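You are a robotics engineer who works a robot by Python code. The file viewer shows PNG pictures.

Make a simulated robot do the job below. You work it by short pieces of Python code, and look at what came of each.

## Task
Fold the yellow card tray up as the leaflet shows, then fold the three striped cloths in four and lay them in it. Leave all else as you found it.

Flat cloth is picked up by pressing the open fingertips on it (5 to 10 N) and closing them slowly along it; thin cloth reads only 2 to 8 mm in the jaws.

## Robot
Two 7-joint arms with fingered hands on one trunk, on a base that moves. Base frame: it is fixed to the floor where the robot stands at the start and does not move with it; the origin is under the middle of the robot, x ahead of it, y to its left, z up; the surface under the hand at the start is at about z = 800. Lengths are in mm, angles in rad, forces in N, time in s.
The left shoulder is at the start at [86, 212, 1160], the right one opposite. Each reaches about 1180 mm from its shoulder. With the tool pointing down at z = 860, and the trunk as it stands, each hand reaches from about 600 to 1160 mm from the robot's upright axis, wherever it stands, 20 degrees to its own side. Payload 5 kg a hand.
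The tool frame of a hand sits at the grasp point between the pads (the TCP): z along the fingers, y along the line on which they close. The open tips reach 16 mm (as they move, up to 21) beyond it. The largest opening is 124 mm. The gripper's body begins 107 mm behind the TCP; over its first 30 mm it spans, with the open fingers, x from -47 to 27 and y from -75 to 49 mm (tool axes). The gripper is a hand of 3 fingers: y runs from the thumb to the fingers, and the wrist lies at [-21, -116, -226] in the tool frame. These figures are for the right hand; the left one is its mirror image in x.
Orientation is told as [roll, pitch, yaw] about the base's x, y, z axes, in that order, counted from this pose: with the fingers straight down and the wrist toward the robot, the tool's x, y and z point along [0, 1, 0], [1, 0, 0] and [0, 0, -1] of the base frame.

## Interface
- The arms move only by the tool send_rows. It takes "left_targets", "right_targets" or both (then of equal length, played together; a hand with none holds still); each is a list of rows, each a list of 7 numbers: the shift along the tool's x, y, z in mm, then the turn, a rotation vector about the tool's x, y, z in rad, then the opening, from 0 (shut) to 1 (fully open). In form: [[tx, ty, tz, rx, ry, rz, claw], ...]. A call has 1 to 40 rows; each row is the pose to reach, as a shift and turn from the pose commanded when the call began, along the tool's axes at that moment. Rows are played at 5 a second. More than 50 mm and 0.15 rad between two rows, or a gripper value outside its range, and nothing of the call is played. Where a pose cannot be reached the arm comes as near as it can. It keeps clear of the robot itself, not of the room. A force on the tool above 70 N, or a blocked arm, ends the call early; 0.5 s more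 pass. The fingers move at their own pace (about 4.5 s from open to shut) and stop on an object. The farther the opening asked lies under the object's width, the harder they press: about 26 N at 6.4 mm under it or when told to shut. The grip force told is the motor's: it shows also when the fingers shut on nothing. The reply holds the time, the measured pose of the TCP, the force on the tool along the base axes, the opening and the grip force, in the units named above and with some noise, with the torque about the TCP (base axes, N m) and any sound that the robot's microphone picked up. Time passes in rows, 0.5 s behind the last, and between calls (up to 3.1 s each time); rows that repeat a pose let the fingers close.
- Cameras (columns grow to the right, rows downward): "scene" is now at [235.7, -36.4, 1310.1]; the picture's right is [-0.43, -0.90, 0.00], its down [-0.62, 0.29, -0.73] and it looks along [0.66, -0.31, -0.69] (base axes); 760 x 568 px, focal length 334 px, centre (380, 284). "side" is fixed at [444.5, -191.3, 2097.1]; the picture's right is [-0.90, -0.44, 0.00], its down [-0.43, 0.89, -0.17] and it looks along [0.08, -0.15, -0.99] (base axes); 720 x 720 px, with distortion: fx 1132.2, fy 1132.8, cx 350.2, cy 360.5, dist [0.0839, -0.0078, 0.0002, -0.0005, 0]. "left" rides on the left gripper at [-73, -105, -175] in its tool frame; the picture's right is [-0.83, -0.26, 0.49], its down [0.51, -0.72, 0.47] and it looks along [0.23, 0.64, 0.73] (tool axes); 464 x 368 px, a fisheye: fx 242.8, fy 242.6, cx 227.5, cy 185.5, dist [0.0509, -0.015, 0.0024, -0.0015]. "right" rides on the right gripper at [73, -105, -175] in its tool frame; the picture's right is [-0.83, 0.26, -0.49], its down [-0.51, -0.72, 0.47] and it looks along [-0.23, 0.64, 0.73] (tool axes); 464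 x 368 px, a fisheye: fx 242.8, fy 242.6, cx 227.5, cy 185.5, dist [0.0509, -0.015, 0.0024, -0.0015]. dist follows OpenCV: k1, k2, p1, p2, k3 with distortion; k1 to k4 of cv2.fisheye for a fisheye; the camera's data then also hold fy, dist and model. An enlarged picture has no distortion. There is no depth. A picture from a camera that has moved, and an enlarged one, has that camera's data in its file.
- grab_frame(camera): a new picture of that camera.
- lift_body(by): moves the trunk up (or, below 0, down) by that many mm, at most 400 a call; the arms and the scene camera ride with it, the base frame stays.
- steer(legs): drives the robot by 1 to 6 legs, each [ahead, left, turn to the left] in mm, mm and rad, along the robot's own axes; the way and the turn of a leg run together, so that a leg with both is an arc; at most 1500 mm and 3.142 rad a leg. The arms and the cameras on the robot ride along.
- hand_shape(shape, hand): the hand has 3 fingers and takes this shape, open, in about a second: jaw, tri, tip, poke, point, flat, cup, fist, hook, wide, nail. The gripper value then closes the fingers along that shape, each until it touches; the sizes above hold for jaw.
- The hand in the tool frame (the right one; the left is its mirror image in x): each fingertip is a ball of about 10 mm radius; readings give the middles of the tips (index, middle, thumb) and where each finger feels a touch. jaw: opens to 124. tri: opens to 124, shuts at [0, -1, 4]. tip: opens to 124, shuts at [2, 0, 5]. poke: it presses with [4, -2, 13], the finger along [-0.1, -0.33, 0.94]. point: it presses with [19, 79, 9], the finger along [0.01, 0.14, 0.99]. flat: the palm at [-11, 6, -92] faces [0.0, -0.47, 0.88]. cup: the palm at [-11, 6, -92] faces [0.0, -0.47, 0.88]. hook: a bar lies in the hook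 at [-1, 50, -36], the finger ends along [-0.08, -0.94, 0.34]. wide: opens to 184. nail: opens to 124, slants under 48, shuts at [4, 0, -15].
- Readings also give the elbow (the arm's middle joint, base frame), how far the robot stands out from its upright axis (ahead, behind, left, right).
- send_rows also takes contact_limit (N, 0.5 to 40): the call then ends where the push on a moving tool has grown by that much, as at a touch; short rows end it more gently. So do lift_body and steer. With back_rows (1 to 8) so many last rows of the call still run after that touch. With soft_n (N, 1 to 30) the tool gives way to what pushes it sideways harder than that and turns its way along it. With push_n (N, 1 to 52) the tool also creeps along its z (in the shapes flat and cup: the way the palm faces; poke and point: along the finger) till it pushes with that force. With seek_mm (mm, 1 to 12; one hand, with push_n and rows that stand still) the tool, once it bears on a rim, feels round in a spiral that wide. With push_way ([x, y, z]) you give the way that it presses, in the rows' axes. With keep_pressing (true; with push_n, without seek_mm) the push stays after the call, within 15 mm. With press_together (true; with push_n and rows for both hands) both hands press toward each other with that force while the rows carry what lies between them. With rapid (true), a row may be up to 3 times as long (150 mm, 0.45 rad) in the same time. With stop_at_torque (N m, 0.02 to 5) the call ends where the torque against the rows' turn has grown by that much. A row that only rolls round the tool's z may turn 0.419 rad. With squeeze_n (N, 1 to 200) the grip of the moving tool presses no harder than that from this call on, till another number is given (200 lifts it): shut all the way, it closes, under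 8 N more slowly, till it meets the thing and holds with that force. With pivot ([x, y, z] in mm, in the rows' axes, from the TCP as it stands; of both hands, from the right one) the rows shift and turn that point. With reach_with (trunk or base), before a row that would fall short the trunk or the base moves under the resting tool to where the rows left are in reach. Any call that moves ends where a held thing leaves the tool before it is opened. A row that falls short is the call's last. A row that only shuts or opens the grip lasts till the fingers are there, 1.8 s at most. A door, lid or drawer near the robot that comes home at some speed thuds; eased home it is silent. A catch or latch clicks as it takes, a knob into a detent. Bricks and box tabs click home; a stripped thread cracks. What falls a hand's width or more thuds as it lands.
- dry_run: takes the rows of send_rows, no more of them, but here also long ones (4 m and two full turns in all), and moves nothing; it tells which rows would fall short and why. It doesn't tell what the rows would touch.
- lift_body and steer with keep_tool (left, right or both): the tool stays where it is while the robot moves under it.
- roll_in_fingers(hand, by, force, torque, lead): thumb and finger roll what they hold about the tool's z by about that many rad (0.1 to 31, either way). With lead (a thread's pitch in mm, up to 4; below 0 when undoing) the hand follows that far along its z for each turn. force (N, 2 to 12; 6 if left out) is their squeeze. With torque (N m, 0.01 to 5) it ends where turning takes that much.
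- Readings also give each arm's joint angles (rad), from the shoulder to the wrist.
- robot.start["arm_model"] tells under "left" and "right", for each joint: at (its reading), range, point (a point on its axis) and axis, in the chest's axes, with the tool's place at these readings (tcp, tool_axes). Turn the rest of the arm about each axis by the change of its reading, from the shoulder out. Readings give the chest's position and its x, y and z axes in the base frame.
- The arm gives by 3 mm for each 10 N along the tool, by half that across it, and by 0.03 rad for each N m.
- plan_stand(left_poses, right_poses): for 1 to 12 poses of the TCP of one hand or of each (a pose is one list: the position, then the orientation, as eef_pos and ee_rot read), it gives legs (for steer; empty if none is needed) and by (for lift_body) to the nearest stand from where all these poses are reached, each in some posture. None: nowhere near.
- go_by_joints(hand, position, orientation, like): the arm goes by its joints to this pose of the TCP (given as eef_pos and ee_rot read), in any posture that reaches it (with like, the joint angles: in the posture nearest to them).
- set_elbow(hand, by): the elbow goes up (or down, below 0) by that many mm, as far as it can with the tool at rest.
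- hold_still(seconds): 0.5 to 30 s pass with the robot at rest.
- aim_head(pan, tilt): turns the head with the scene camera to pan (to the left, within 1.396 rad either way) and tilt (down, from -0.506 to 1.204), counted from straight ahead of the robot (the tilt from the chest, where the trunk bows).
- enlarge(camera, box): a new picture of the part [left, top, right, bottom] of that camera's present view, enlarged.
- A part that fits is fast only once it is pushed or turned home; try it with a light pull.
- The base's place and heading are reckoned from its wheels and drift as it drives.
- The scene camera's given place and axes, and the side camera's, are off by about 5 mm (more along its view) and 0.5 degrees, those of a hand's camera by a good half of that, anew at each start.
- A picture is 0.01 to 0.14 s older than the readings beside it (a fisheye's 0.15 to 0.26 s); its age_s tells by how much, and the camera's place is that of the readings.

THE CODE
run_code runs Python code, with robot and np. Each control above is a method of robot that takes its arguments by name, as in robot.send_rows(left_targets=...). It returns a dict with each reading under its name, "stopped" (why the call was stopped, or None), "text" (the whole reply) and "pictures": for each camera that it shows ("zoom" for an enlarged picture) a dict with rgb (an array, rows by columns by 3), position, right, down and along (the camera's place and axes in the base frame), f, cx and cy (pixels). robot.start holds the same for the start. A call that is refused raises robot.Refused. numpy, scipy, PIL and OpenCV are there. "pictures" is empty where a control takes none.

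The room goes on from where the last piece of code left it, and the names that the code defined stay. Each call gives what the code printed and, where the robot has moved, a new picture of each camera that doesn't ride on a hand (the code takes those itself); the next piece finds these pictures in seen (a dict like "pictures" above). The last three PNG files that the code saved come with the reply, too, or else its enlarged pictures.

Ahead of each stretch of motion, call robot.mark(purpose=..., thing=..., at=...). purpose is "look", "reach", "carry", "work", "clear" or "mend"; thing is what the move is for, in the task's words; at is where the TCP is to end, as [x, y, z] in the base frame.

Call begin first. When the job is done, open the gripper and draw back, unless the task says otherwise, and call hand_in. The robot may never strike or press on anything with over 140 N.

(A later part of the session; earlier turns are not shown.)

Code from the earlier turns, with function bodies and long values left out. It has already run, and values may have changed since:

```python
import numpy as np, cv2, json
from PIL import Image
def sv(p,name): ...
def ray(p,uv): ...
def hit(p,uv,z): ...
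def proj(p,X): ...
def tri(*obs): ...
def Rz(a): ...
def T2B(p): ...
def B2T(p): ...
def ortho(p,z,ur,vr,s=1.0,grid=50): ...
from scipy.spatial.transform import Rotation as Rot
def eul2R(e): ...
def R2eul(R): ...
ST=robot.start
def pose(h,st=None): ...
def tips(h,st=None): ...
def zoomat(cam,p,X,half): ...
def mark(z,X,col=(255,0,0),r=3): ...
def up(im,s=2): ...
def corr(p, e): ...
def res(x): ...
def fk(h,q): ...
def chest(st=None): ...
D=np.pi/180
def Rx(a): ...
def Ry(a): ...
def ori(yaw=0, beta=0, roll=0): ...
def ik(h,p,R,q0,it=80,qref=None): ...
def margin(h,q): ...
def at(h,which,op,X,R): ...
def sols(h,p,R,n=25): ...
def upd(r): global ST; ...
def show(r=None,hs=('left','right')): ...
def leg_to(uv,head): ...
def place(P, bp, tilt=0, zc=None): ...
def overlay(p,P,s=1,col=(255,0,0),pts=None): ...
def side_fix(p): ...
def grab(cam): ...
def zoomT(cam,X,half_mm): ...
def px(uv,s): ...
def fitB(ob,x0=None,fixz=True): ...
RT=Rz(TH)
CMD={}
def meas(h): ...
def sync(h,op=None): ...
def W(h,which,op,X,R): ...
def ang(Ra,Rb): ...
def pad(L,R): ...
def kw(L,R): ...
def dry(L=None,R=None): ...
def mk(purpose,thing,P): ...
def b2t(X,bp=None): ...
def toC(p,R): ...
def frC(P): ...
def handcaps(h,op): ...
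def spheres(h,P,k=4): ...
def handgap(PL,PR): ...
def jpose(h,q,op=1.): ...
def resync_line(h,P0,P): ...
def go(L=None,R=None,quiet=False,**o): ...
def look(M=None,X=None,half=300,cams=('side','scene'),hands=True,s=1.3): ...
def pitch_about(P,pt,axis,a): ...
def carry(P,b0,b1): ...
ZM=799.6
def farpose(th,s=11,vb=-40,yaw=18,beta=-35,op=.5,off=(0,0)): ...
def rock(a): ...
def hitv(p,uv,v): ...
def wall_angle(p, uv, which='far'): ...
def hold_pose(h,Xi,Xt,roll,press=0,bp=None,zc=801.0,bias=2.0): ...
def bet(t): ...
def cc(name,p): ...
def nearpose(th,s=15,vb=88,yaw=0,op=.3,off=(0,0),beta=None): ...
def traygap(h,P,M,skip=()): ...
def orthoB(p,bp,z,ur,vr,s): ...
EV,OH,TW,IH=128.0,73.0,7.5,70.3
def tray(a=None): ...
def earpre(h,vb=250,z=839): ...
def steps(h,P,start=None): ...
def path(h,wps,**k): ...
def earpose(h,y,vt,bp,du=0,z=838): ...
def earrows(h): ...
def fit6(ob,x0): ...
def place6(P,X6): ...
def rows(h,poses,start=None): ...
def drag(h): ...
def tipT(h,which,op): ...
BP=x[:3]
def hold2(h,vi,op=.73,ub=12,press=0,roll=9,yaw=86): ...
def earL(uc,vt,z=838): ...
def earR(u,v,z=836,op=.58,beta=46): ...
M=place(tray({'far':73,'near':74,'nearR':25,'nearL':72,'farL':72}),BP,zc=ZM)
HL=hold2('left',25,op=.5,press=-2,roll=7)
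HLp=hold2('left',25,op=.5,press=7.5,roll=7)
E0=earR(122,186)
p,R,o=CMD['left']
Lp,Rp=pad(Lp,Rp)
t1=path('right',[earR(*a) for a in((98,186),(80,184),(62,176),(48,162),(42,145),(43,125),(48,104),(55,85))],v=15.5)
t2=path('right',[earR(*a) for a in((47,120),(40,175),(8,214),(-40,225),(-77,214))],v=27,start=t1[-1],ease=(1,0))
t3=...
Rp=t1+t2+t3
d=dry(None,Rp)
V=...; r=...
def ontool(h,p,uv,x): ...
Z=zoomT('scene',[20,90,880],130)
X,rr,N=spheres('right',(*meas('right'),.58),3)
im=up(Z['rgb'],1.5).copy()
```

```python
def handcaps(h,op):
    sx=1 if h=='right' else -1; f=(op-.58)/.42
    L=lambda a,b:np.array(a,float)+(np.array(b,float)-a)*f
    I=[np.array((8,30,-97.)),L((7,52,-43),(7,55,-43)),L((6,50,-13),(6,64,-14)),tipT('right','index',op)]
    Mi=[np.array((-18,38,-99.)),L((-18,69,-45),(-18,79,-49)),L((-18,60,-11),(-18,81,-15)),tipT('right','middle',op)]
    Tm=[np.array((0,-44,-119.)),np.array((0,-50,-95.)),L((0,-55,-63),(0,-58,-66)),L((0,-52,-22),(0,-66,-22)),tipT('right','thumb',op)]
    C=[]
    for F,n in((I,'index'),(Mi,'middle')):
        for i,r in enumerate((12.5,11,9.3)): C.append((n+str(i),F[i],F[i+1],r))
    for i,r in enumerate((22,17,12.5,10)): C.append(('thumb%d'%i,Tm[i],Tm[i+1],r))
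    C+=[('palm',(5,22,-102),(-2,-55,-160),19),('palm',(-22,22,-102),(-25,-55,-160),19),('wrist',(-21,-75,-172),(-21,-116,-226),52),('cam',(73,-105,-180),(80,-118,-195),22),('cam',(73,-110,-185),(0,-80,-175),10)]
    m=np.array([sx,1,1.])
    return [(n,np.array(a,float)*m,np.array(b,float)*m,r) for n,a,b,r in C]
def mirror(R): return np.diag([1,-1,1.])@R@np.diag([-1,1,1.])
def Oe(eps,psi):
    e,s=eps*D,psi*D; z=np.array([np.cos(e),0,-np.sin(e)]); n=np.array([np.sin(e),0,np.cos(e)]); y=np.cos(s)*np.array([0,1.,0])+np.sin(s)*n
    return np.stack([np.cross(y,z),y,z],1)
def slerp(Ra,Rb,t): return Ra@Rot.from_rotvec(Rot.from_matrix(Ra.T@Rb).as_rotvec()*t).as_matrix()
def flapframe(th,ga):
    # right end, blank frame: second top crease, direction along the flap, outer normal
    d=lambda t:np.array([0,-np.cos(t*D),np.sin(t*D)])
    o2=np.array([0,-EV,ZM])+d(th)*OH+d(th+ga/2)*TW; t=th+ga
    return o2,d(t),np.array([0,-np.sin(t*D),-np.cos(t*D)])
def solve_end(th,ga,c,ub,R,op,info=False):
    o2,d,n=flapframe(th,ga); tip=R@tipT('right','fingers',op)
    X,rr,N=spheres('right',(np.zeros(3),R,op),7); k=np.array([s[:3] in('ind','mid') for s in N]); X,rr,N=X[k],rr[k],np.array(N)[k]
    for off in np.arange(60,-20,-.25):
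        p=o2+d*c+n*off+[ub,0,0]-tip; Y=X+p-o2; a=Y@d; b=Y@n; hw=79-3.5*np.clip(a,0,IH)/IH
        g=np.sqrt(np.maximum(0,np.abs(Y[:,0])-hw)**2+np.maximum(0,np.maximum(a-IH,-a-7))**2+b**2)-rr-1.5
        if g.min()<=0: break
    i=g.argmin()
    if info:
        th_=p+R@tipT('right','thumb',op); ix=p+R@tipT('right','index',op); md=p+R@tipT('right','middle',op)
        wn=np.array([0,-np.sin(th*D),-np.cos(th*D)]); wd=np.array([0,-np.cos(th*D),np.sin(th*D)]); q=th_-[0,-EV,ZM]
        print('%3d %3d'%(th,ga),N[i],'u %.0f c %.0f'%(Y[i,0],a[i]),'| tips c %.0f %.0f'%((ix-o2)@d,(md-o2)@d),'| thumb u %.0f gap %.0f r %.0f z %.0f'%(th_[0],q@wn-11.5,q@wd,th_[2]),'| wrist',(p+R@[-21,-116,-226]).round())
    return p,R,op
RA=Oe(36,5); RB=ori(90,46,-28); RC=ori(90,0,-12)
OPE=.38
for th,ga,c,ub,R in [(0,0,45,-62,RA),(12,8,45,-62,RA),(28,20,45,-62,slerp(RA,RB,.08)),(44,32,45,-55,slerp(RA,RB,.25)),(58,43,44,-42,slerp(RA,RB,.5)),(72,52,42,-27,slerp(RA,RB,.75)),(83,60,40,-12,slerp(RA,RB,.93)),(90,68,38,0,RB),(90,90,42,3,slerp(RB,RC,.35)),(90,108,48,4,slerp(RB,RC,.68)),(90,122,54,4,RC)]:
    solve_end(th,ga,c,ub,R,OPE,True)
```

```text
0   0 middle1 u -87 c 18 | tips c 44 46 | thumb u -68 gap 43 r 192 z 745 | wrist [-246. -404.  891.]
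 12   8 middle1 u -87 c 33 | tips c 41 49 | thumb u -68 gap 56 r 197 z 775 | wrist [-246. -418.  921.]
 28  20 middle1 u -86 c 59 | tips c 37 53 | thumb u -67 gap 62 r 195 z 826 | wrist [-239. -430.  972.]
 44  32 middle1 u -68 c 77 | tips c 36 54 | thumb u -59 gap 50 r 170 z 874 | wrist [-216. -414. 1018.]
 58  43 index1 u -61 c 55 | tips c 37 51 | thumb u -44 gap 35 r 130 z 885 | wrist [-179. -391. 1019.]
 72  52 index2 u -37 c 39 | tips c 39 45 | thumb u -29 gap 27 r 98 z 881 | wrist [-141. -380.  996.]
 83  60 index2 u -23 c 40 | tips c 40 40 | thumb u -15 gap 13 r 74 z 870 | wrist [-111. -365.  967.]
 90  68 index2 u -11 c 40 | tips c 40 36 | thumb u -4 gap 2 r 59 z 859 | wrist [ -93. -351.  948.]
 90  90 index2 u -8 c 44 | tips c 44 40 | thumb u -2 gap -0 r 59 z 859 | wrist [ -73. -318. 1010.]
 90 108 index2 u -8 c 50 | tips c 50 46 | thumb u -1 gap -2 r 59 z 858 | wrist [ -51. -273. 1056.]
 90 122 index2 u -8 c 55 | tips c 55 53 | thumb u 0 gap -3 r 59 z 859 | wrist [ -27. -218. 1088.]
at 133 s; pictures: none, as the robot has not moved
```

```python
RA=Oe(28,0); RM=Rz(32*D)@Oe(36,8); RB=ori(90,46,-28)
print(ang(RA,RM)/D,ang(RM,RB)/D,ang(RB,RC)/D)
KEY=[(0,0,42,-68,RA),(10,6,42,-67,RA),(20,14,40,-63,slerp(RA,RM,.3)),(31,23,38,-56,slerp(RA,RM,.68)),(42,32,37,-48,RM),(55,42,38,-38,slerp(RM,RB,.3)),(68,51,39,-27,slerp(RM,RB,.6)),(80,60,39,-14,slerp(RM,RB,.85)),(90,68,38,-2,RB),(90,90,41,3,slerp(RB,RC,.36)),(90,108,46,4,slerp(RB,RC,.7)),(90,124,52,4,RC)]
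for th,ga,c,ub,R in KEY: solve_end(th,ga,c,ub,R,OPE,True)
def endpose(h,P):
    p,R,op=P
    if h=='left': p=p*[1,-1,1]; R=mirror(R)
    return (b2t(p),Rz(BP[2])@R,op)
def tablegap(h,P):
    X,rr,N=spheres(h,P,5); g=np.hypot(np.maximum(0,-X[:,0]),np.maximum(0,np.maximum(X[:,2]-798.5,765-X[:,2])))-rr; i=g.argmin(); return round(float(g[i]),1),N[i]
EP=[endpose('right',solve_end(th,ga,c,ub,R,OPE)) for th,ga,c,ub,R in KEY]
print([tablegap('right',P) for P in EP]); print([handgap(CMD['left'],P)[0] for P in EP])
p,R,o=EP[0]; S1=(p+[-30,0,0],R,o); S0_=(p+[-48,0,48],slerp(R,CMD['right'][1],.12),o); S2=(p+[0,0,-5],R,o)
Rp=path('right',[earR(-48,125),earR(-50,185,846,op=.5),(b2t([-105,-222,880]),slerp(CMD['right'][1],RA,.5),.42),S0_,(S1[0]-[0,0,6],R,o),S2],v=28,w=.12)
M=place(tray({'far':73,'near':74,'nearR':75,'farR':75,'nearL':72,'farL':72}),BP,zc=ZM)
print(len(Rp),[traygap('right',P,M) for P in Rp[3:]])
dry(None,Rp+EP);
```

```text
29.622484940750084 47.650422963761294 48.56008450101177
  0   0 middle1 u -84 c 21 | tips c 42 42 | thumb u -71 gap 27 r 190 z 761 | wrist [-264. -400.  888.]
 10   6 middle1 u -83 c 28 | tips c 39 45 | thumb u -70 gap 39 r 193 z 784 | wrist [-263. -408.  910.]
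 20  14 middle1 u -86 c 40 | tips c 35 45 | thumb u -56 gap 48 r 192 z 809 | wrist [-229. -440.  943.]
 31  23 middle1 u -80 c 54 | tips c 31 45 | thumb u -37 gap 50 r 184 z 841 | wrist [-178. -461.  981.]
 42  32 middle1 u -77 c 69 | tips c 28 46 | thumb u -20 gap 42 r 167 z 872 | wrist [-129. -455. 1015.]
 55  42 middle1 u -43 c 63 | tips c 29 47 | thumb u -17 gap 36 r 134 z 882 | wrist [-116. -426. 1013.]
 68  51 index2 u -37 c 34 | tips c 34 44 | thumb u -16 gap 30 r 103 z 880 | wrist [-108. -401.  995.]
 80  60 index2 u -25 c 38 | tips c 38 40 | thumb u -12 gap 17 r 78 z 871 | wrist [-101. -375.  971.]
 90  68 index2 u -13 c 40 | tips c 40 36 | thumb u -6 gap 2 r 59 z 859 | wrist [ -95. -351.  948.]
 90  90 index2 u -8 c 43 | tips c 43 39 | thumb u -2 gap 1 r 60 z 859 | wrist [ -72. -319. 1012.]
 90 108 index2 u -8 c 48 | tips c 48 44 | thumb u -1 gap 0 r 60 z 860 | wrist [ -49. -272. 1060.]
 90 124 index2 u -8 c 53 | tips c 53 51 | thumb u 0 gap -1 r 59 z 858 | wrist [ -27. -220. 1088.]
[(15.7, 'middle2'), (14.7, 'middle2'), (11.9, 'thumb3'), (32.9, 'thumb3'), (63.3, 'thumb3'), (74.0, 'thumb3'), (71.4, 'thumb3'), (63.0, 'thumb3'), (50.4, 'thumb3'), (50.8, 'thumb3'), (51.2, 'thumb3'), (47.5, 'index2')]
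[np.float64(239.0), np.float64(242.6), np.float64(244.1), np.float64(235.1), np.float64(215.3), np.float64(181.2), np.float64(150.3), np.float64(119.0), np.float64(90.6), np.float64(73.3), np.float64(53.2), np.float64(36.7)]
20 [(16.6, 'thumb3', 'nearR'), (17.7, 'index2', 'nearR'), (15.9, 'index2', 'nearR'), (16.6, 'middle2', 'nearR'), (22.9, 'middle2', 'nearR'), (31.9, 'middle2', 'nearR'), (41.6, 'middle2', 'nearR'), (52.2, 'middle2', 'nearR'), (55.6, 'thumb3', 'Rin'), (50.2, 'thumb3', 'Rin'), (46.1, 'thumb3', 'Rin'), (40.4, 'middle2', 'Rin'), (27.1, 'middle2', 'Rin'), (19.2, 'middle2', 'Rin'), (21.7, 'middle1', 'Rin'), (11.0, 'middle1', 'Rin'), (4.3, 'middle1', 'Rin')]
dry: right hand would fall short: row 17, 18, 19, 20, 21, 22, 23, 24 (row 17: joint 3, 5 at its end (1 is at the shoulder); short by 31.0 mm and 0.087 rad; another posture of the arm reaches the last pose; with reach_with the robot looks for a place from which the rows are in reach)
right fingertips at the last pose, as now bent (base frame): [[485.0, -168.0, 856.0], [508.0, -177.0, 861.0], [456.0, -256.0, 860.0]]
at 133 s; pictures: scene, side
```

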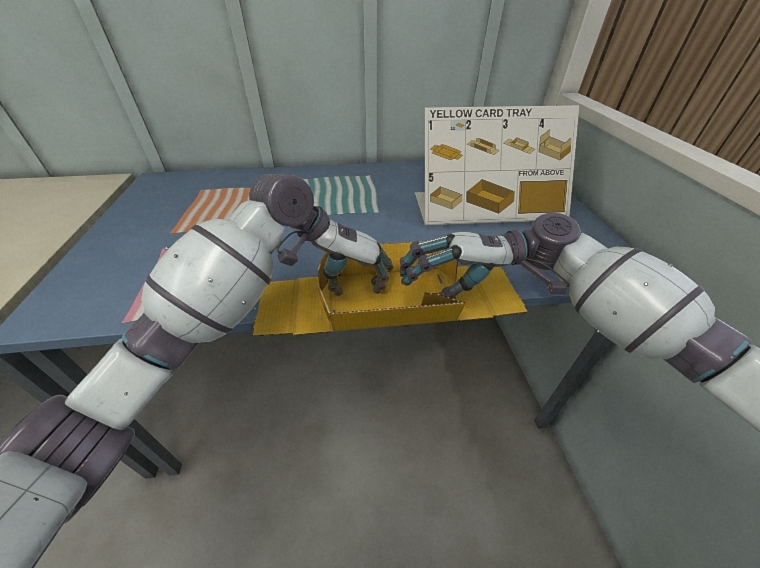

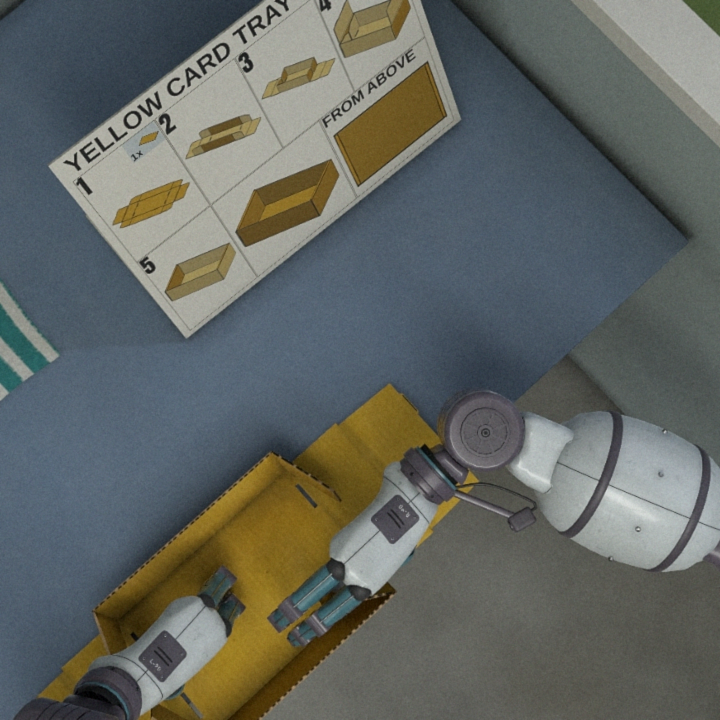

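```python
def endkeys(RA,ub0=-66):
    return [(0,0,42,ub0,RA),(10,6,42,ub0+1,RA),(20,14,41,ub0+4,slerp(RA,RB,.1)),(31,23,39,-55,slerp(RA,RB,.25)),(42,32,38,-46,slerp(RA,RB,.45)),(55,42,38,-36,slerp(RA,RB,.65)),(68,51,39,-25,slerp(RA,RB,.82)),(80,60,39,-13,slerp(RA,RB,.94)),(90,68,38,-2,RB),(90,90,41,3,slerp(RB,RC,.36)),(90,108,46,4,slerp(RB,RC,.7)),(90,124,52,4,RC)]
def approachR(EP):
    p,R,o=EP[0]; S1=(p+[-32,0,-6],R,o); S0_=(p+[-50,0,55],slerp(R,CMD['right'][1],.15),o); S2=(p+[0,0,-5],R,o)
    return path('right',[earR(-48,125),earR(-50,185,846,op=.5),(b2t([-108,-222,875]),slerp(CMD['right'][1],R,.5),.42),S0_,S1,S2],v=28,w=.12)
for yaw,b,ro in [(90,46,-45),(90,30,-45),(90,15,-45),(90,0,-45),(90,30,-55),(75,30,-45),(105,30,-45),(90,15,-35)]:
    RA=ori(yaw,b,ro); EP=[endpose('right',solve_end(th,ga,c,ub,R,OPE)) for th,ga,c,ub,R in endkeys(RA)]
    Rp=approachR(EP); t=robot.dry_run(**kw(None,Rp+EP))['text'].split('\n')[0]
    print(yaw,b,ro,len(Rp),t[:150],min(tablegap('right',P) for P in EP))
```

```text
90 46 -45 18 every row is in reach (9.9, 'middle2')
90 30 -45 18 every row is in reach (9.9, 'middle2')
90 15 -45 19 every row is in reach (9.9, 'middle2')
90 0 -45 19 every row is in reach (9.9, 'middle2')
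90 30 -55 19 every row is in reach (11.5, 'middle2')
75 30 -45 19 every row is in reach (10.5, 'middle2')
105 30 -45 17 every row is in reach (4.5, 'thumb3')
90 15 -35 17 every row is in reach (8.1, 'middle2')
at 133 s; pictures: scene, side
```

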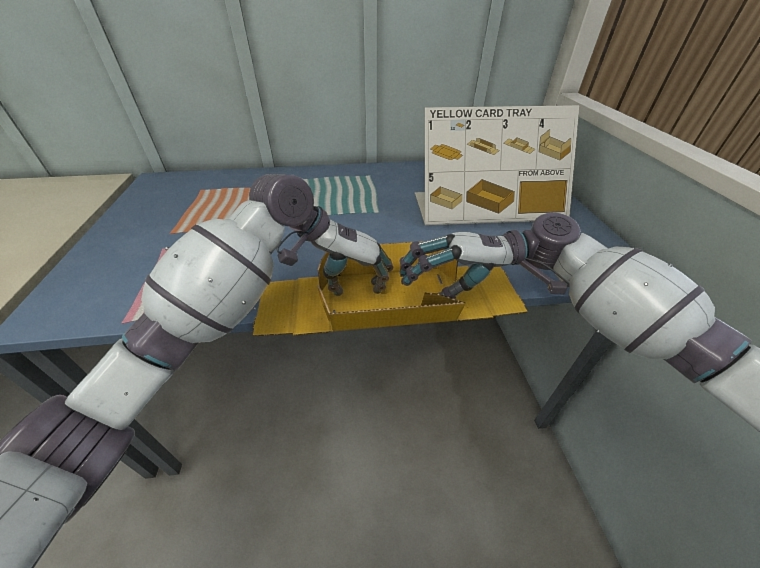

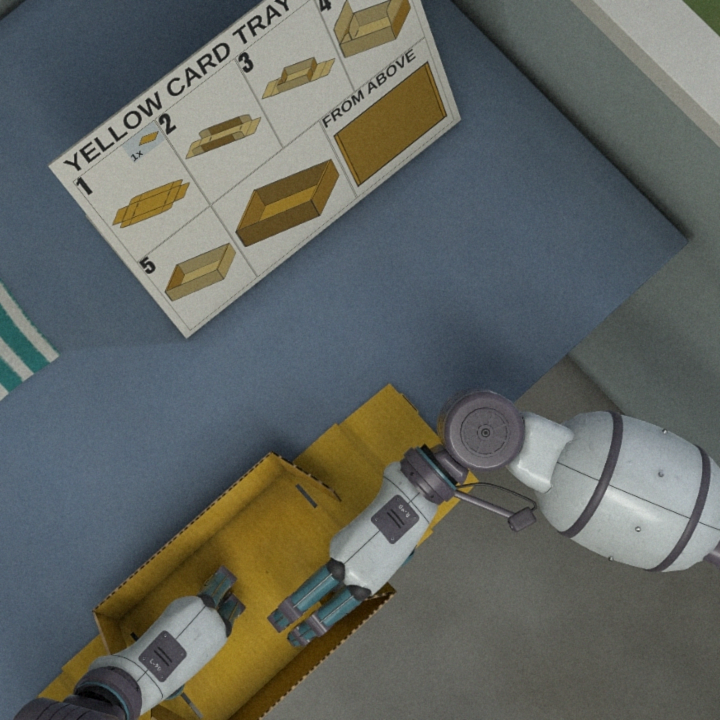

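```python
sc=grab('scene'); print(B2T(hit(sc,[(493,311),(560,444),(621,566)],0)))
RA=ori(90,25,-48); KEY=endkeys(RA)
for th,ga,c,ub,R in KEY: solve_end(th,ga,c,ub,R,OPE,True)
EP=[endpose('right',solve_end(th,ga,c,ub,R,OPE)) for th,ga,c,ub,R in KEY]
Rp=approachR(EP); print([traygap('right',P,M) for P in Rp[3:]],min(tablegap('right',P) for P in Rp+EP))
q=np.array(ST['right_joint angles'])
for P in Rp[::3]+EP:
    q,e=ik('right',*toC(P[0],P[1]),q); _,el,wr=jpose('right',q); print(el.round(),wr.round(),np.round(q,1),round(e,3))
```

```text
[[ 661.7 -486.5    0. ]
 [ -34.4 -488.4    0. ]
 [-397.4 -487.9    0. ]]
  0   0 middle1 u -88 c 33 | tips c 38 46 | thumb u -69 gap 73 r 183 z 715 | wrist [-226. -457.  834.]
 10   6 middle1 u -87 c 46 | tips c 36 48 | thumb u -68 gap 79 r 182 z 742 | wrist [-225. -469.  861.]
 20  14 middle0 u -87 c 65 | tips c 33 48 | thumb u -65 gap 83 r 179 z 772 | wrist [-215. -481.  890.]
 31  23 middle0 u -78 c 81 | tips c 31 47 | thumb u -58 gap 72 r 165 z 813 | wrist [-198. -476.  928.]
 42  32 middle1 u -51 c 72 | tips c 31 45 | thumb u -48 gap 52 r 139 z 846 | wrist [-176. -452.  957.]
 55  42 index2 u -46 c 33 | tips c 33 43 | thumb u -39 gap 39 r 113 z 863 | wrist [-152. -425.  968.]
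 68  51 index2 u -35 c 37 | tips c 37 41 | thumb u -28 gap 29 r 93 z 871 | wrist [-130. -401.  969.]
 80  60 index2 u -24 c 39 | tips c 39 39 | thumb u -16 gap 14 r 74 z 868 | wrist [-110. -373.  960.]
 90  68 index2 u -13 c 40 | tips c 40 36 | thumb u -6 gap 2 r 59 z 859 | wrist [ -95. -351.  948.]
 90  90 index2 u -8 c 43 | tips c 43 39 | thumb u -2 gap 1 r 60 z 859 | wrist [ -72. -319. 1012.]
 90 108 index2 u -8 c 48 | tips c 48 44 | thumb u -1 gap 0 r 60 z 860 | wrist [ -49. -272. 1060.]
 90 124 index2 u -8 c 53 | tips c 53 51 | thumb u 0 gap -1 r 59 z 858 | wrist [ -27. -220. 1088.]
[(11.2, 'thumb3', 'nearR'), (19.7, 'index2', 'nearR'), (15.6, 'middle2', 'nearR'), (18.4, 'middle2', 'nearR'), (32.2, 'middle2', 'nearR'), (44.0, 'thumb3', 'Rin'), (47.0, 'thumb3', 'Rin'), (41.2, 'thumb3', 'Rin'), (33.5, 'thumb3', 'Rin'), (36.1, 'middle2', 'Rin'), (22.5, 'middle2', 'Rin'), (21.2, 'middle2', 'Rin'), (26.1, 'middle1', 'Rin'), (25.6, 'middle1', 'Rin'), (12.2, 'middle1', 'Rin'), (2.4, 'middle0', 'Rin')] (10.4, 'middle2')
[-407. -284.  921.] [   7. -126.  946.] [ 1.2  0.9 -0.7  1.6  2.4 -1.2 -1.4] 0.0
[-420. -301.  936.] [  10. -193.  949.] [ 1.2  0.9 -0.6  1.5  2.5 -1.3 -1.5] 0.0
[-468. -336.  960.] [ -35. -244.  964.] [ 1.1  1.1 -0.6  1.6  2.5 -1.2 -1.6] 0.0
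[-568. -388. 1032.] [-146. -263.  980.] [ 0.7  1.3 -0.4  1.9  2.6 -0.9 -1.9] 0.0
[-610. -397. 1052.] [-200. -291.  923.] [ 0.4  1.4 -0.1  1.9  2.8 -0.7 -2.3] 0.0
[-634. -375.  981.] [-226. -276.  840.] [ 0.3  1.2 -0.2  1.8  2.7 -0.6 -2.5] 0.0
[-603. -364.  957.] [-189. -274.  829.] [ 0.5  1.2 -0.3  1.7  2.6 -0.6 -2.5] 0.0
[-603. -365.  961.] [-189. -274.  834.] [ 0.5  1.2 -0.3  1.8  2.6 -0.6 -2.4] 0.0
[-605. -374.  982.] [-188. -286.  861.] [ 0.5  1.2 -0.2  1.8  2.7 -0.6 -2.4] 0.0
[-599. -381. 1000.] [-178. -299.  890.] [ 0.5  1.3 -0.2  1.8  2.7 -0.7 -2.4] 0.0
[-585. -386. 1016.] [-161. -293.  928.] [ 0.6  1.3 -0.3  1.8  2.7 -0.7 -2.3] 0.0
[-563. -382. 1014.] [-138. -269.  957.] [ 0.7  1.3 -0.4  1.8  2.7 -0.7 -2.1] 0.0
[-537. -372.  998.] [-115. -242.  968.] [ 0.9  1.2 -0.5  1.8  2.6 -0.7 -2. ] 0.0
[-512. -360.  980.] [ -92. -218.  969.] [ 1.   1.2 -0.5  1.8  2.6 -0.7 -1.9] 0.0
[-488. -344.  962.] [ -72. -191.  960.] [ 1.   1.1 -0.6  1.8  2.6 -0.7 -1.8] 0.0
[-470. -330.  946.] [ -58. -168.  948.] [ 1.1  1.  -0.6  1.7  2.6 -0.7 -1.8] 0.0
[-428. -340. 1008.] [ -35. -136. 1012.] [ 1.4  1.1 -0.9  1.8  2.2 -0.8 -1.5] 0.0
[-385. -328. 1044.] [ -12.  -89. 1060.] [ 1.6  1.  -1.1  1.8  2.  -0.9 -1.2] 0.0
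[-342. -305. 1063.] [  11.  -38. 1087.] [ 1.8  1.  -1.2  1.7  1.8 -1.1 -1. ] 0.0
at 133 s; pictures: none, as the robot has not moved
```

```python
def solve_end(th,ga,c,ub,R,op,info=False,cap=32):
    o2,d,n=flapframe(th,ga); tip=R@tipT('right','fingers',op)
    X,rr,N=spheres('right',(np.zeros(3),R,op),7); k=np.array([s[:3] in('ind','mid') for s in N]); X,rr,N=X[k],rr[k],np.array(N)[k]
    for off in np.arange(cap,-20,-.25):
        p=o2+d*c+n*off+[ub,0,0]-tip; Y=X+p-o2; a=Y@d; b=Y@n; hw=79-3.5*np.clip(a,0,IH)/IH
        g=np.sqrt(np.maximum(0,np.abs(Y[:,0])-hw)**2+np.maximum(0,np.maximum(a-IH,-a-7))**2+b**2)-rr-1.5
        if g.min()<=0: break
    i=g.argmin()
    if info:
        th_=p+R@tipT('right','thumb',op); ix=p+R@tipT('right','index',op); md=p+R@tipT('right','middle',op)
        wn=np.array([0,-np.sin(th*D),-np.cos(th*D)]); wd=np.array([0,-np.cos(th*D),np.sin(th*D)]); q=th_-[0,-EV,ZM]
        print('%3d %3d off %.0f'%(th,ga,off),N[i],'u %.0f c %.0f g %.0f'%(Y[i,0],a[i],g[i]),'| tips c %.0f %.0f u %.0f %.0f'%((ix-o2)@d,(md-o2)@d,ix[0],md[0]),'| thumb u %.0f gap %.0f r %.0f z %.0f'%(th_[0],q@wn-11.5,q@wd,th_[2]))
    return p,R,op
RA=ori(90,25,-52)
def endkeys(RA):
    return [(0,0,40,-73,RA),(10,6,39,-73,RA),(20,14,37,-72,slerp(RA,RB,.12)),(31,23,36,-68,slerp(RA,RB,.3)),(42,32,36,-58,slerp(RA,RB,.52)),(55,42,37,-44,slerp(RA,RB,.72)),(68,51,38,-29,slerp(RA,RB,.87)),(80,60,38,-14,slerp(RA,RB,.96)),(90,68,37,-2,RB),(90,90,40,3,slerp(RB,RC,.36)),(90,108,45,4,slerp(RB,RC,.7)),(90,124,52,4,RC)]
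KEY=endkeys(RA)
for th,ga,c,ub,R in KEY: solve_end(th,ga,c,ub,R,OPE,True)
EP=[endpose('right',solve_end(th,ga,c,ub,R,OPE)) for th,ga,c,ub,R in KEY]
def approachR(EP):
    p,R,o=EP[0]; S1=(p+[-26,0,-9],R,o); S0_=(p+[-44,0,48],slerp(R,CMD['right'][1],.12),o); S2=(p+[0,0,-7],R,o)
    return path('right',[earR(-48,125),earR(-50,185,846,op=.5),(b2t([-108,-222,872]),slerp(CMD['right'][1],R,.5),.42),S0_,S1,S2],v=26,w=.115)
Rp=approachR(EP); print(len(Rp),[traygap('right',P,M)[0] for P in Rp[3:]],min(tablegap('right',P) for P in Rp+EP))
d=dry(None,Rp+EP)
if 'every row is in reach' in d['text']:
    mk('reach','right end wall of the tray',Rp)
    r=go(None,Rp); print(r['right_joint angles'],r['right_fingertips'])
    V=look(M,X=[0,20,820],half=200)
```

```text
0   0 off 32 middle1 u -80 c 33 g -9 | tips c 36 44 u -81 -66 | thumb u -76 gap 51 r 181 z 737
 10   6 off 32 middle1 u -80 c 40 g -9 | tips c 33 45 u -81 -66 | thumb u -76 gap 56 r 177 z 764
 20  14 off 32 middle1 u -78 c 49 g -8 | tips c 29 45 u -80 -64 | thumb u -75 gap 61 r 168 z 789
 31  23 off 32 middle1 u -80 c 66 g -5 | tips c 27 44 u -77 -59 | thumb u -70 gap 63 r 156 z 816
 42  32 off 22 middle1 u -64 c 71 g -0 | tips c 29 43 u -67 -49 | thumb u -60 gap 53 r 136 z 842
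 55  42 off 16 index2 u -54 c 32 g -0 | tips c 32 42 u -54 -34 | thumb u -47 gap 40 r 111 z 861
 68  51 off 16 index2 u -39 c 36 g -0 | tips c 36 40 u -39 -19 | thumb u -32 gap 29 r 91 z 869
 80  60 off 16 index2 u -25 c 38 g -0 | tips c 38 38 u -25 -4 | thumb u -17 gap 15 r 73 z 867
 90  68 off 16 index2 u -13 c 39 g -0 | tips c 39 35 u -13 9 | thumb u -6 gap 2 r 59 z 859
 90  90 off 15 index2 u -8 c 42 g -0 | tips c 42 38 u -8 14 | thumb u -2 gap 2 r 60 z 859
 90 108 off 14 index2 u -8 c 47 g -0 | tips c 47 43 u -8 15 | thumb u -1 gap 1 r 60 z 860
 90 124 off 13 index2 u -8 c 53 g -0 | tips c 53 51 u -8 16 | thumb u 0 gap -1 r 59 z 858
18 [11.8, 19.4, 15.5, 17.7, 30.3, 41.2, 44.3, 40.1, 35.0, 38.3, 24.3, 19.2, 17.0, 5.4, -3.2] (19.0, 'middle2')
dry: every row is in reach
right fingertips at the last pose, as now bent (base frame): [[485.0, -168.0, 856.0], [508.0, -177.0, 861.0], [456.0, -256.0, 860.0]]
t 137.0 stopped None
  left T [ 56.4 249.  818.2] rpy [  6.9  -0.8 -86.2] F [ 1.6  3.7 15.2] w 62.3 g 0.1 elb [-266.  637.  877.]
  right T [-41.8 -95.5 748. ] rpy [-52.1 -24.8  89.9] F [-2.4 -1.   0.1] w 48.1 g 0.1 elb [-637. -339.  910.]
   > left_touch: [[-13.4, 43.0, 16.7], -, -]
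   > right_touch: [-, [-26.0, 57.9, -16.6], -]
   > right joints allow a turn about the tool's z of: [2.443, -4.014]
[0.363, 1.03, -0.051, 1.813, 2.384, -0.632, -2.316] [[8.3, 33.1, 4.7], [-14.9, 33.0, 5.3], [0.2, -35.3, 2.5]]
at 137 s; pictures: scene, side, a.png, b.png, c.png
```

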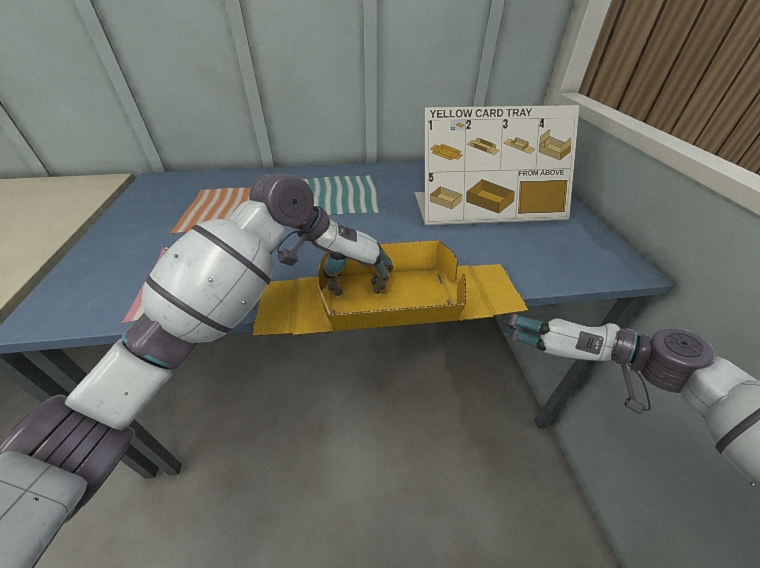

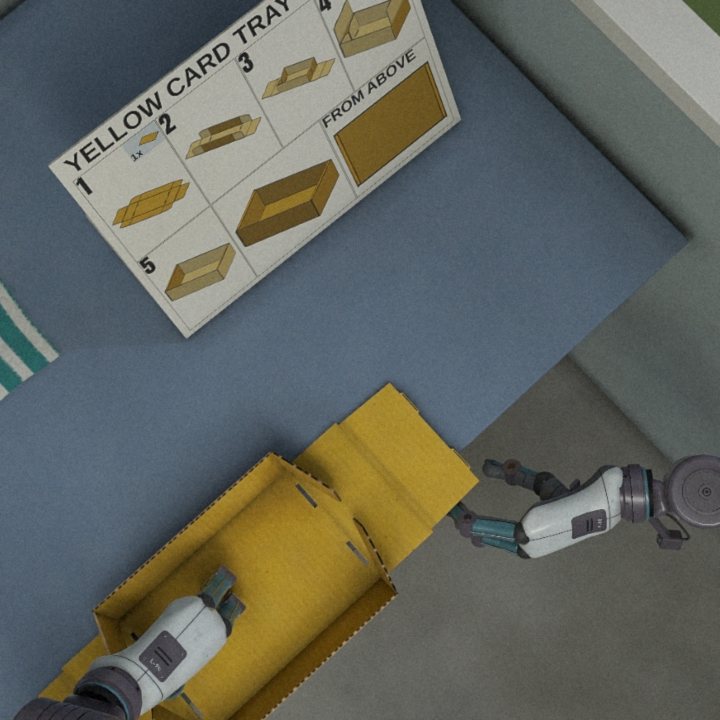

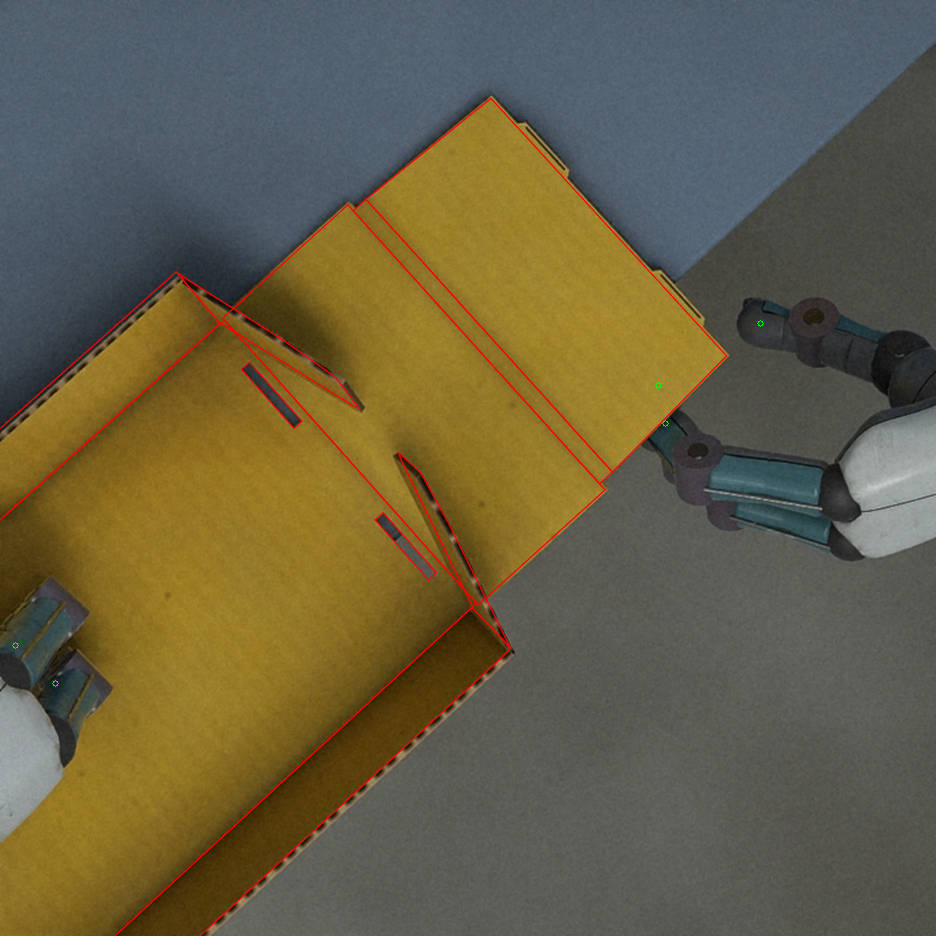

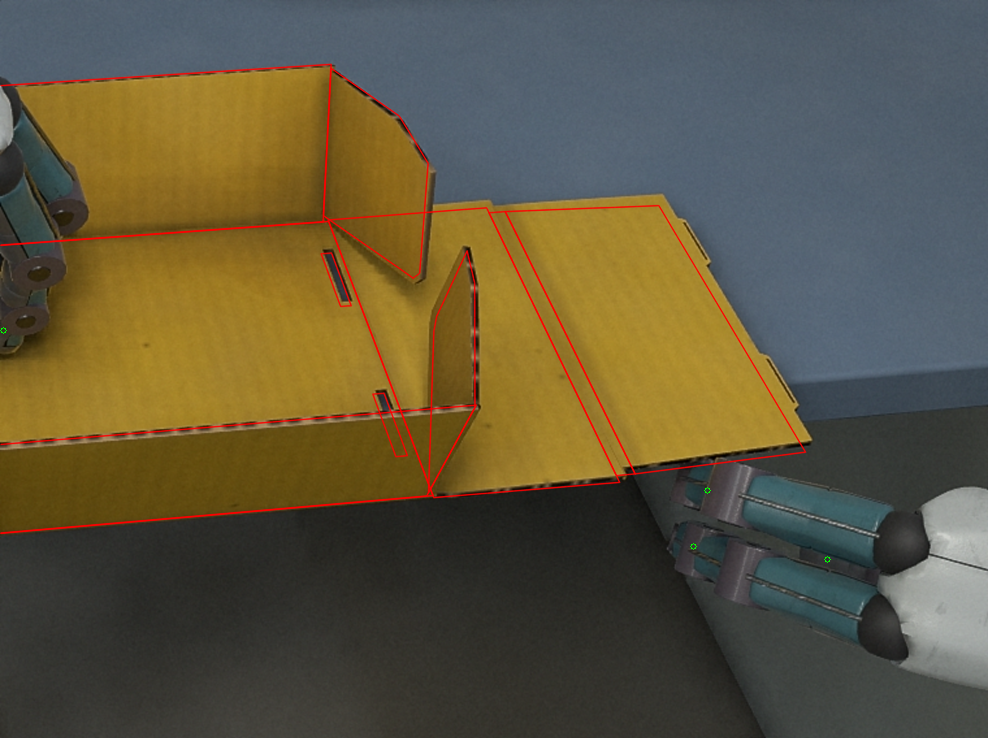

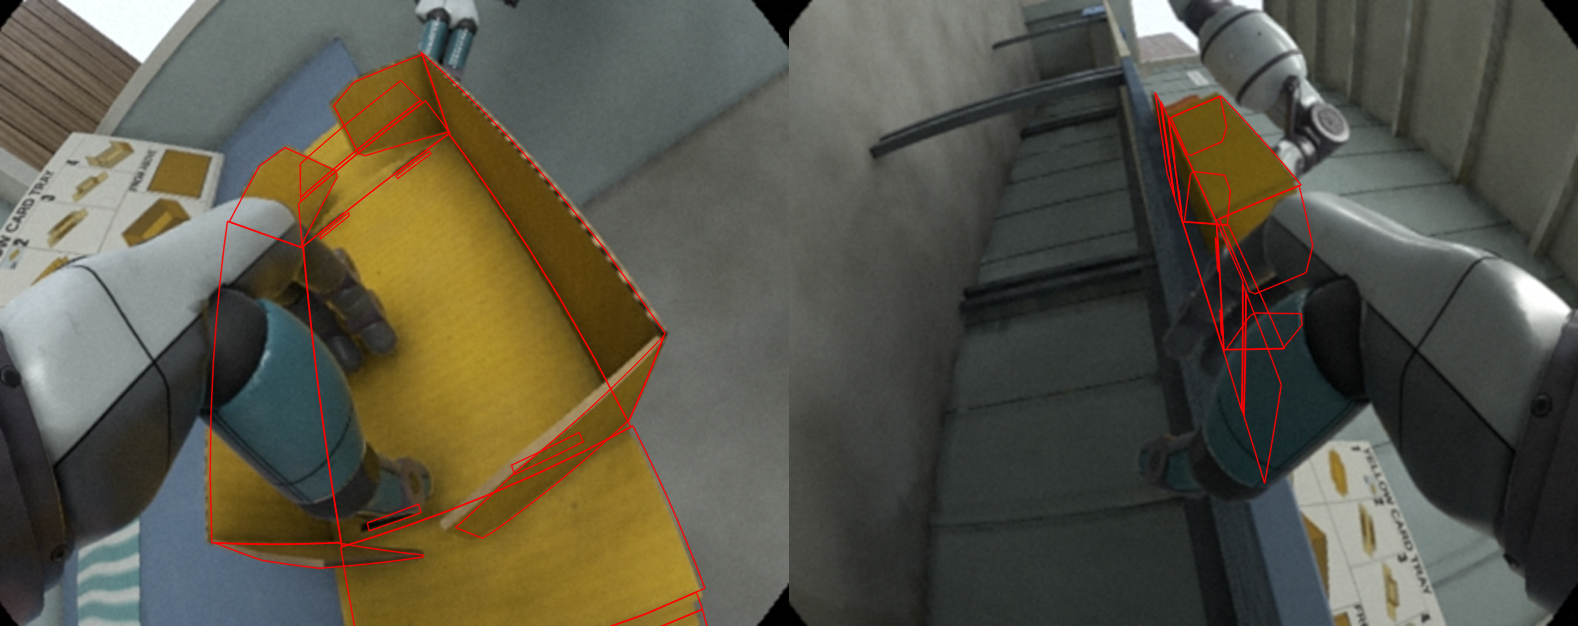

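```python
H=CMD['left']; ti=H[0]+H[1]@tipT('left','index',.5)
H1=pitch_about(H,ti,H[1][:,0],-3.2*D); print((H1[0]+H1[1]@tipT('left','thumb',.5))[2]-(H[0]+H[1]@tipT('left','thumb',.5))[2])
Lp=path('left',[H1],n=2)
Rp=[CMD['right']]+path('right',EP[:6],v=17,w=.07)
mk('work','right end wall of the tray',Rp)
r=go(Lp,Rp); print(np.array(r['left_wrist_torque'])@RT)
EARS={'far':73,'near':74,'nearR':75,'farR':75,'nearL':72,'farL':72}
V=look(place(tray({**EARS,'R':55,'R2':42}),BP,zc=ZM),X=[20,30,860],half=200)
```

```text
-4.545459706951647
t 140.5 stopped None
  left T [ 55.8 249.5 818.5] rpy [  7.2  -1.3 -86.6] F [ 1.1  0.3 20.5] w 62.1 g 0.1 elb [-268.  638.  876.]
  right T [-11.8 -27.3 886.5] rpy [-35.6 -40.3  91.1] F [-1.3 -1.   0.1] w 47.6 g 0.2 elb [-549. -352.  943.]
   > left_touch: [-, -, [-4.7, -47.3, 15.8]]
   > right_touch: [-, [-12.3, 60.0, -3.8], -]
   > left joints allow a turn about the tool's z of: [2.618, -2.793]
   > right joints allow a turn about the tool's z of: [1.571, -2.269]
[ 1.   0.1 -0.1]
at 141 s; pictures: scene, side, a.png, b.png, c.png
```

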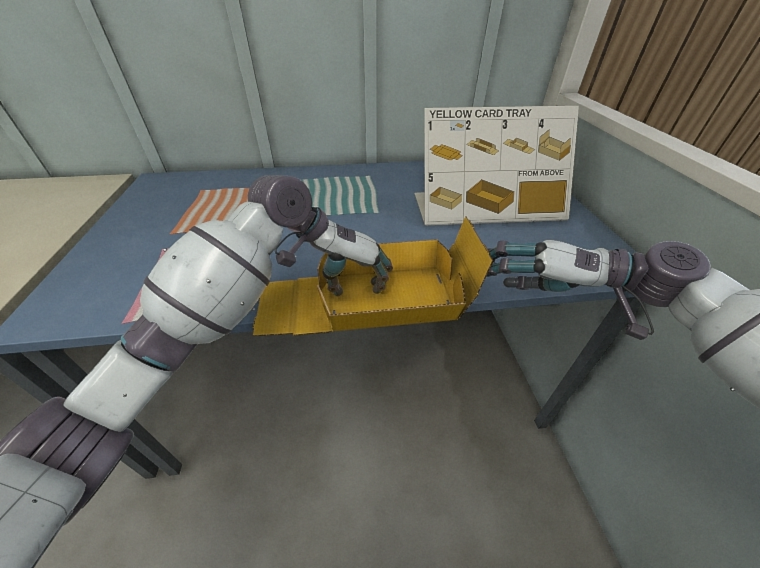

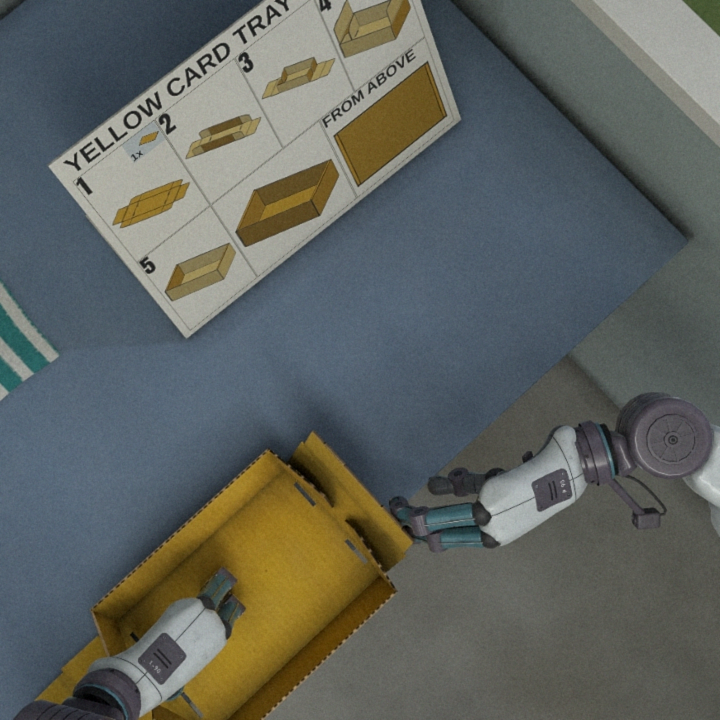

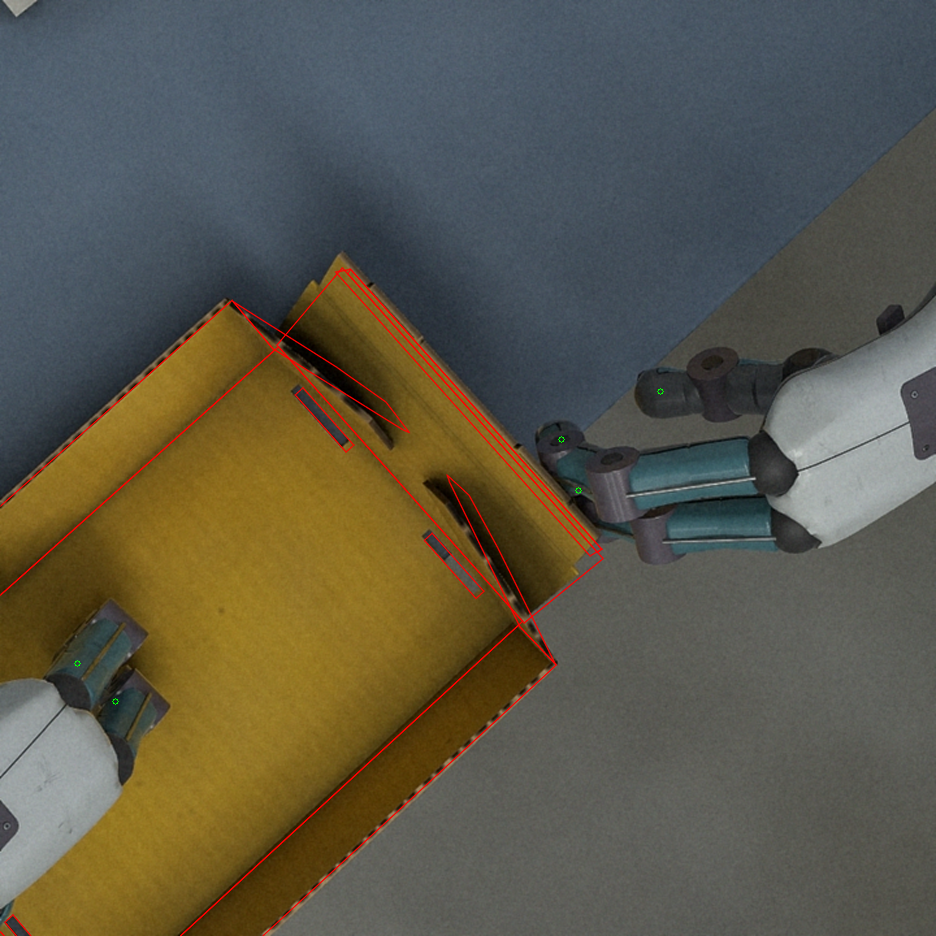

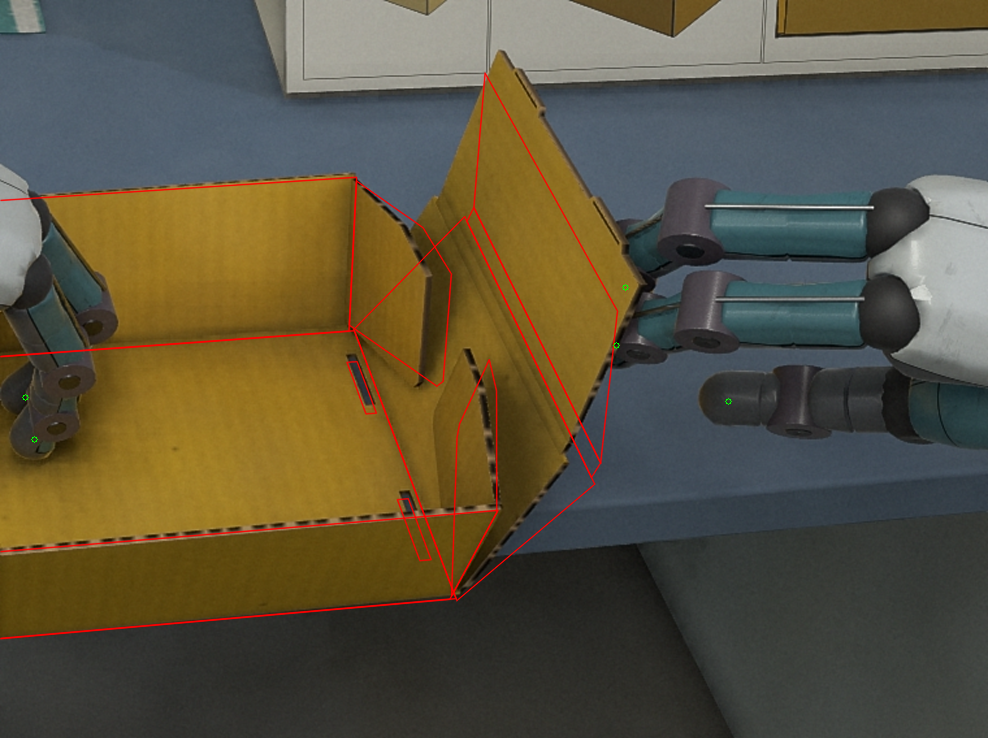

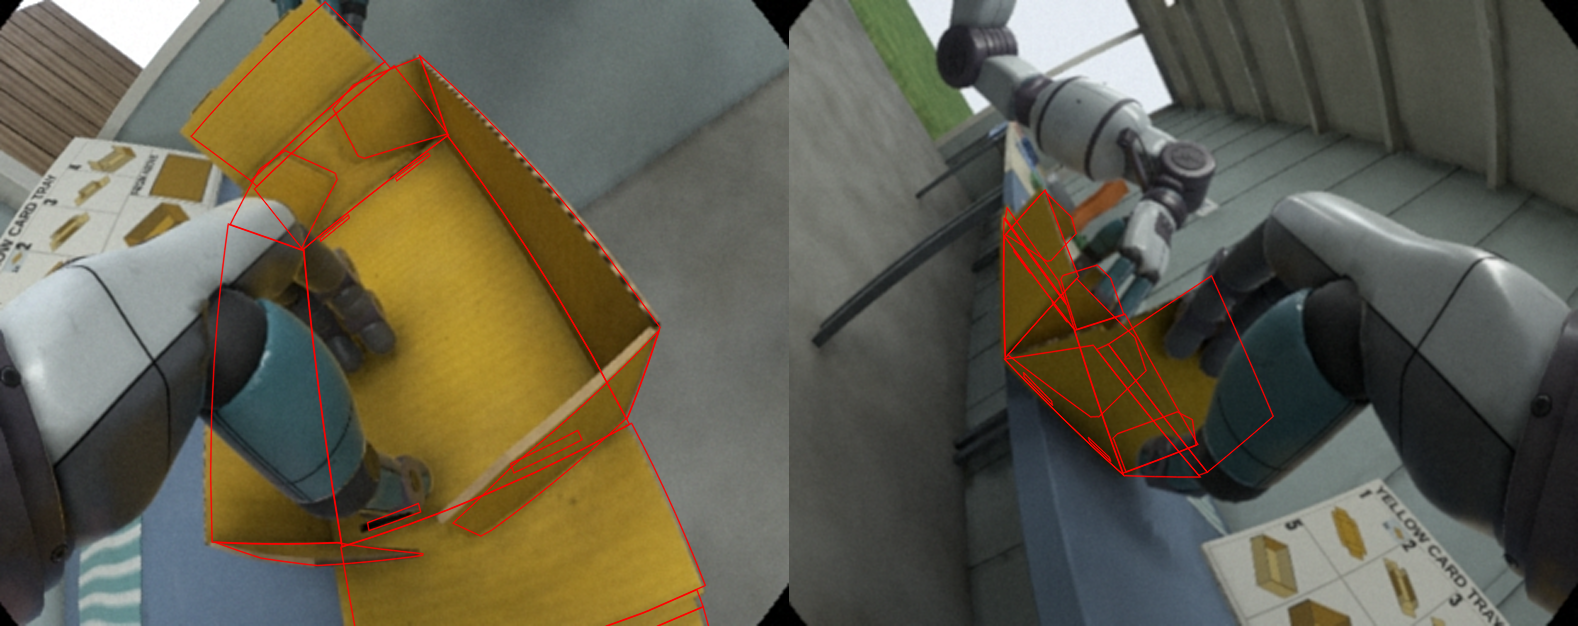

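```python
H1=pitch_about(H,ti,H[1][:,0],-1.4*D); H1=(H1[0]-[0,0,1.5],H1[1],H1[2])
Lp=path('left',[H1],n=2)
Rp=path('right',EP[6:9],v=14,w=.07)
mk('work','right end wall of the tray',Rp)
r=go(Lp,Rp); print(np.array(r['left_wrist_torque'])@RT)
EARS.update(nearR=90,farR=90)
V=look(place(tray({**EARS,'R':90,'R2':68}),BP,zc=ZM),X=[30,70,860],half=170)
```

```text
t 142.8 stopped None
  left T [ 56.  249.1 818.2] rpy [  7.4  -1.  -86.8] F [ 2.1  2.2 20.6] w 61.8 g 0.0 elb [-267.  639.  876.]
  right T [ 29.8  61.2 887.1] rpy [-28.3 -46.1  89.9] F [-0.4 -2.4  2.1] w 47.0 g 0.0 elb [-476. -310.  907.]
   > left_touch: [[-13.3, 43.7, 15.7], -, [-4.1, -46.5, 15.8]]
   > right_touch: [[13.4, 36.7, 17.0], -, -]
   > left joints allow a turn about the tool's z of: [2.618, -2.793]
   > right joints allow a turn about the tool's z of: [1.396, -2.269]
[ 0.3  0.1 -0.2]
at 143 s; pictures: scene, side, a.png, b.png, c.png
```

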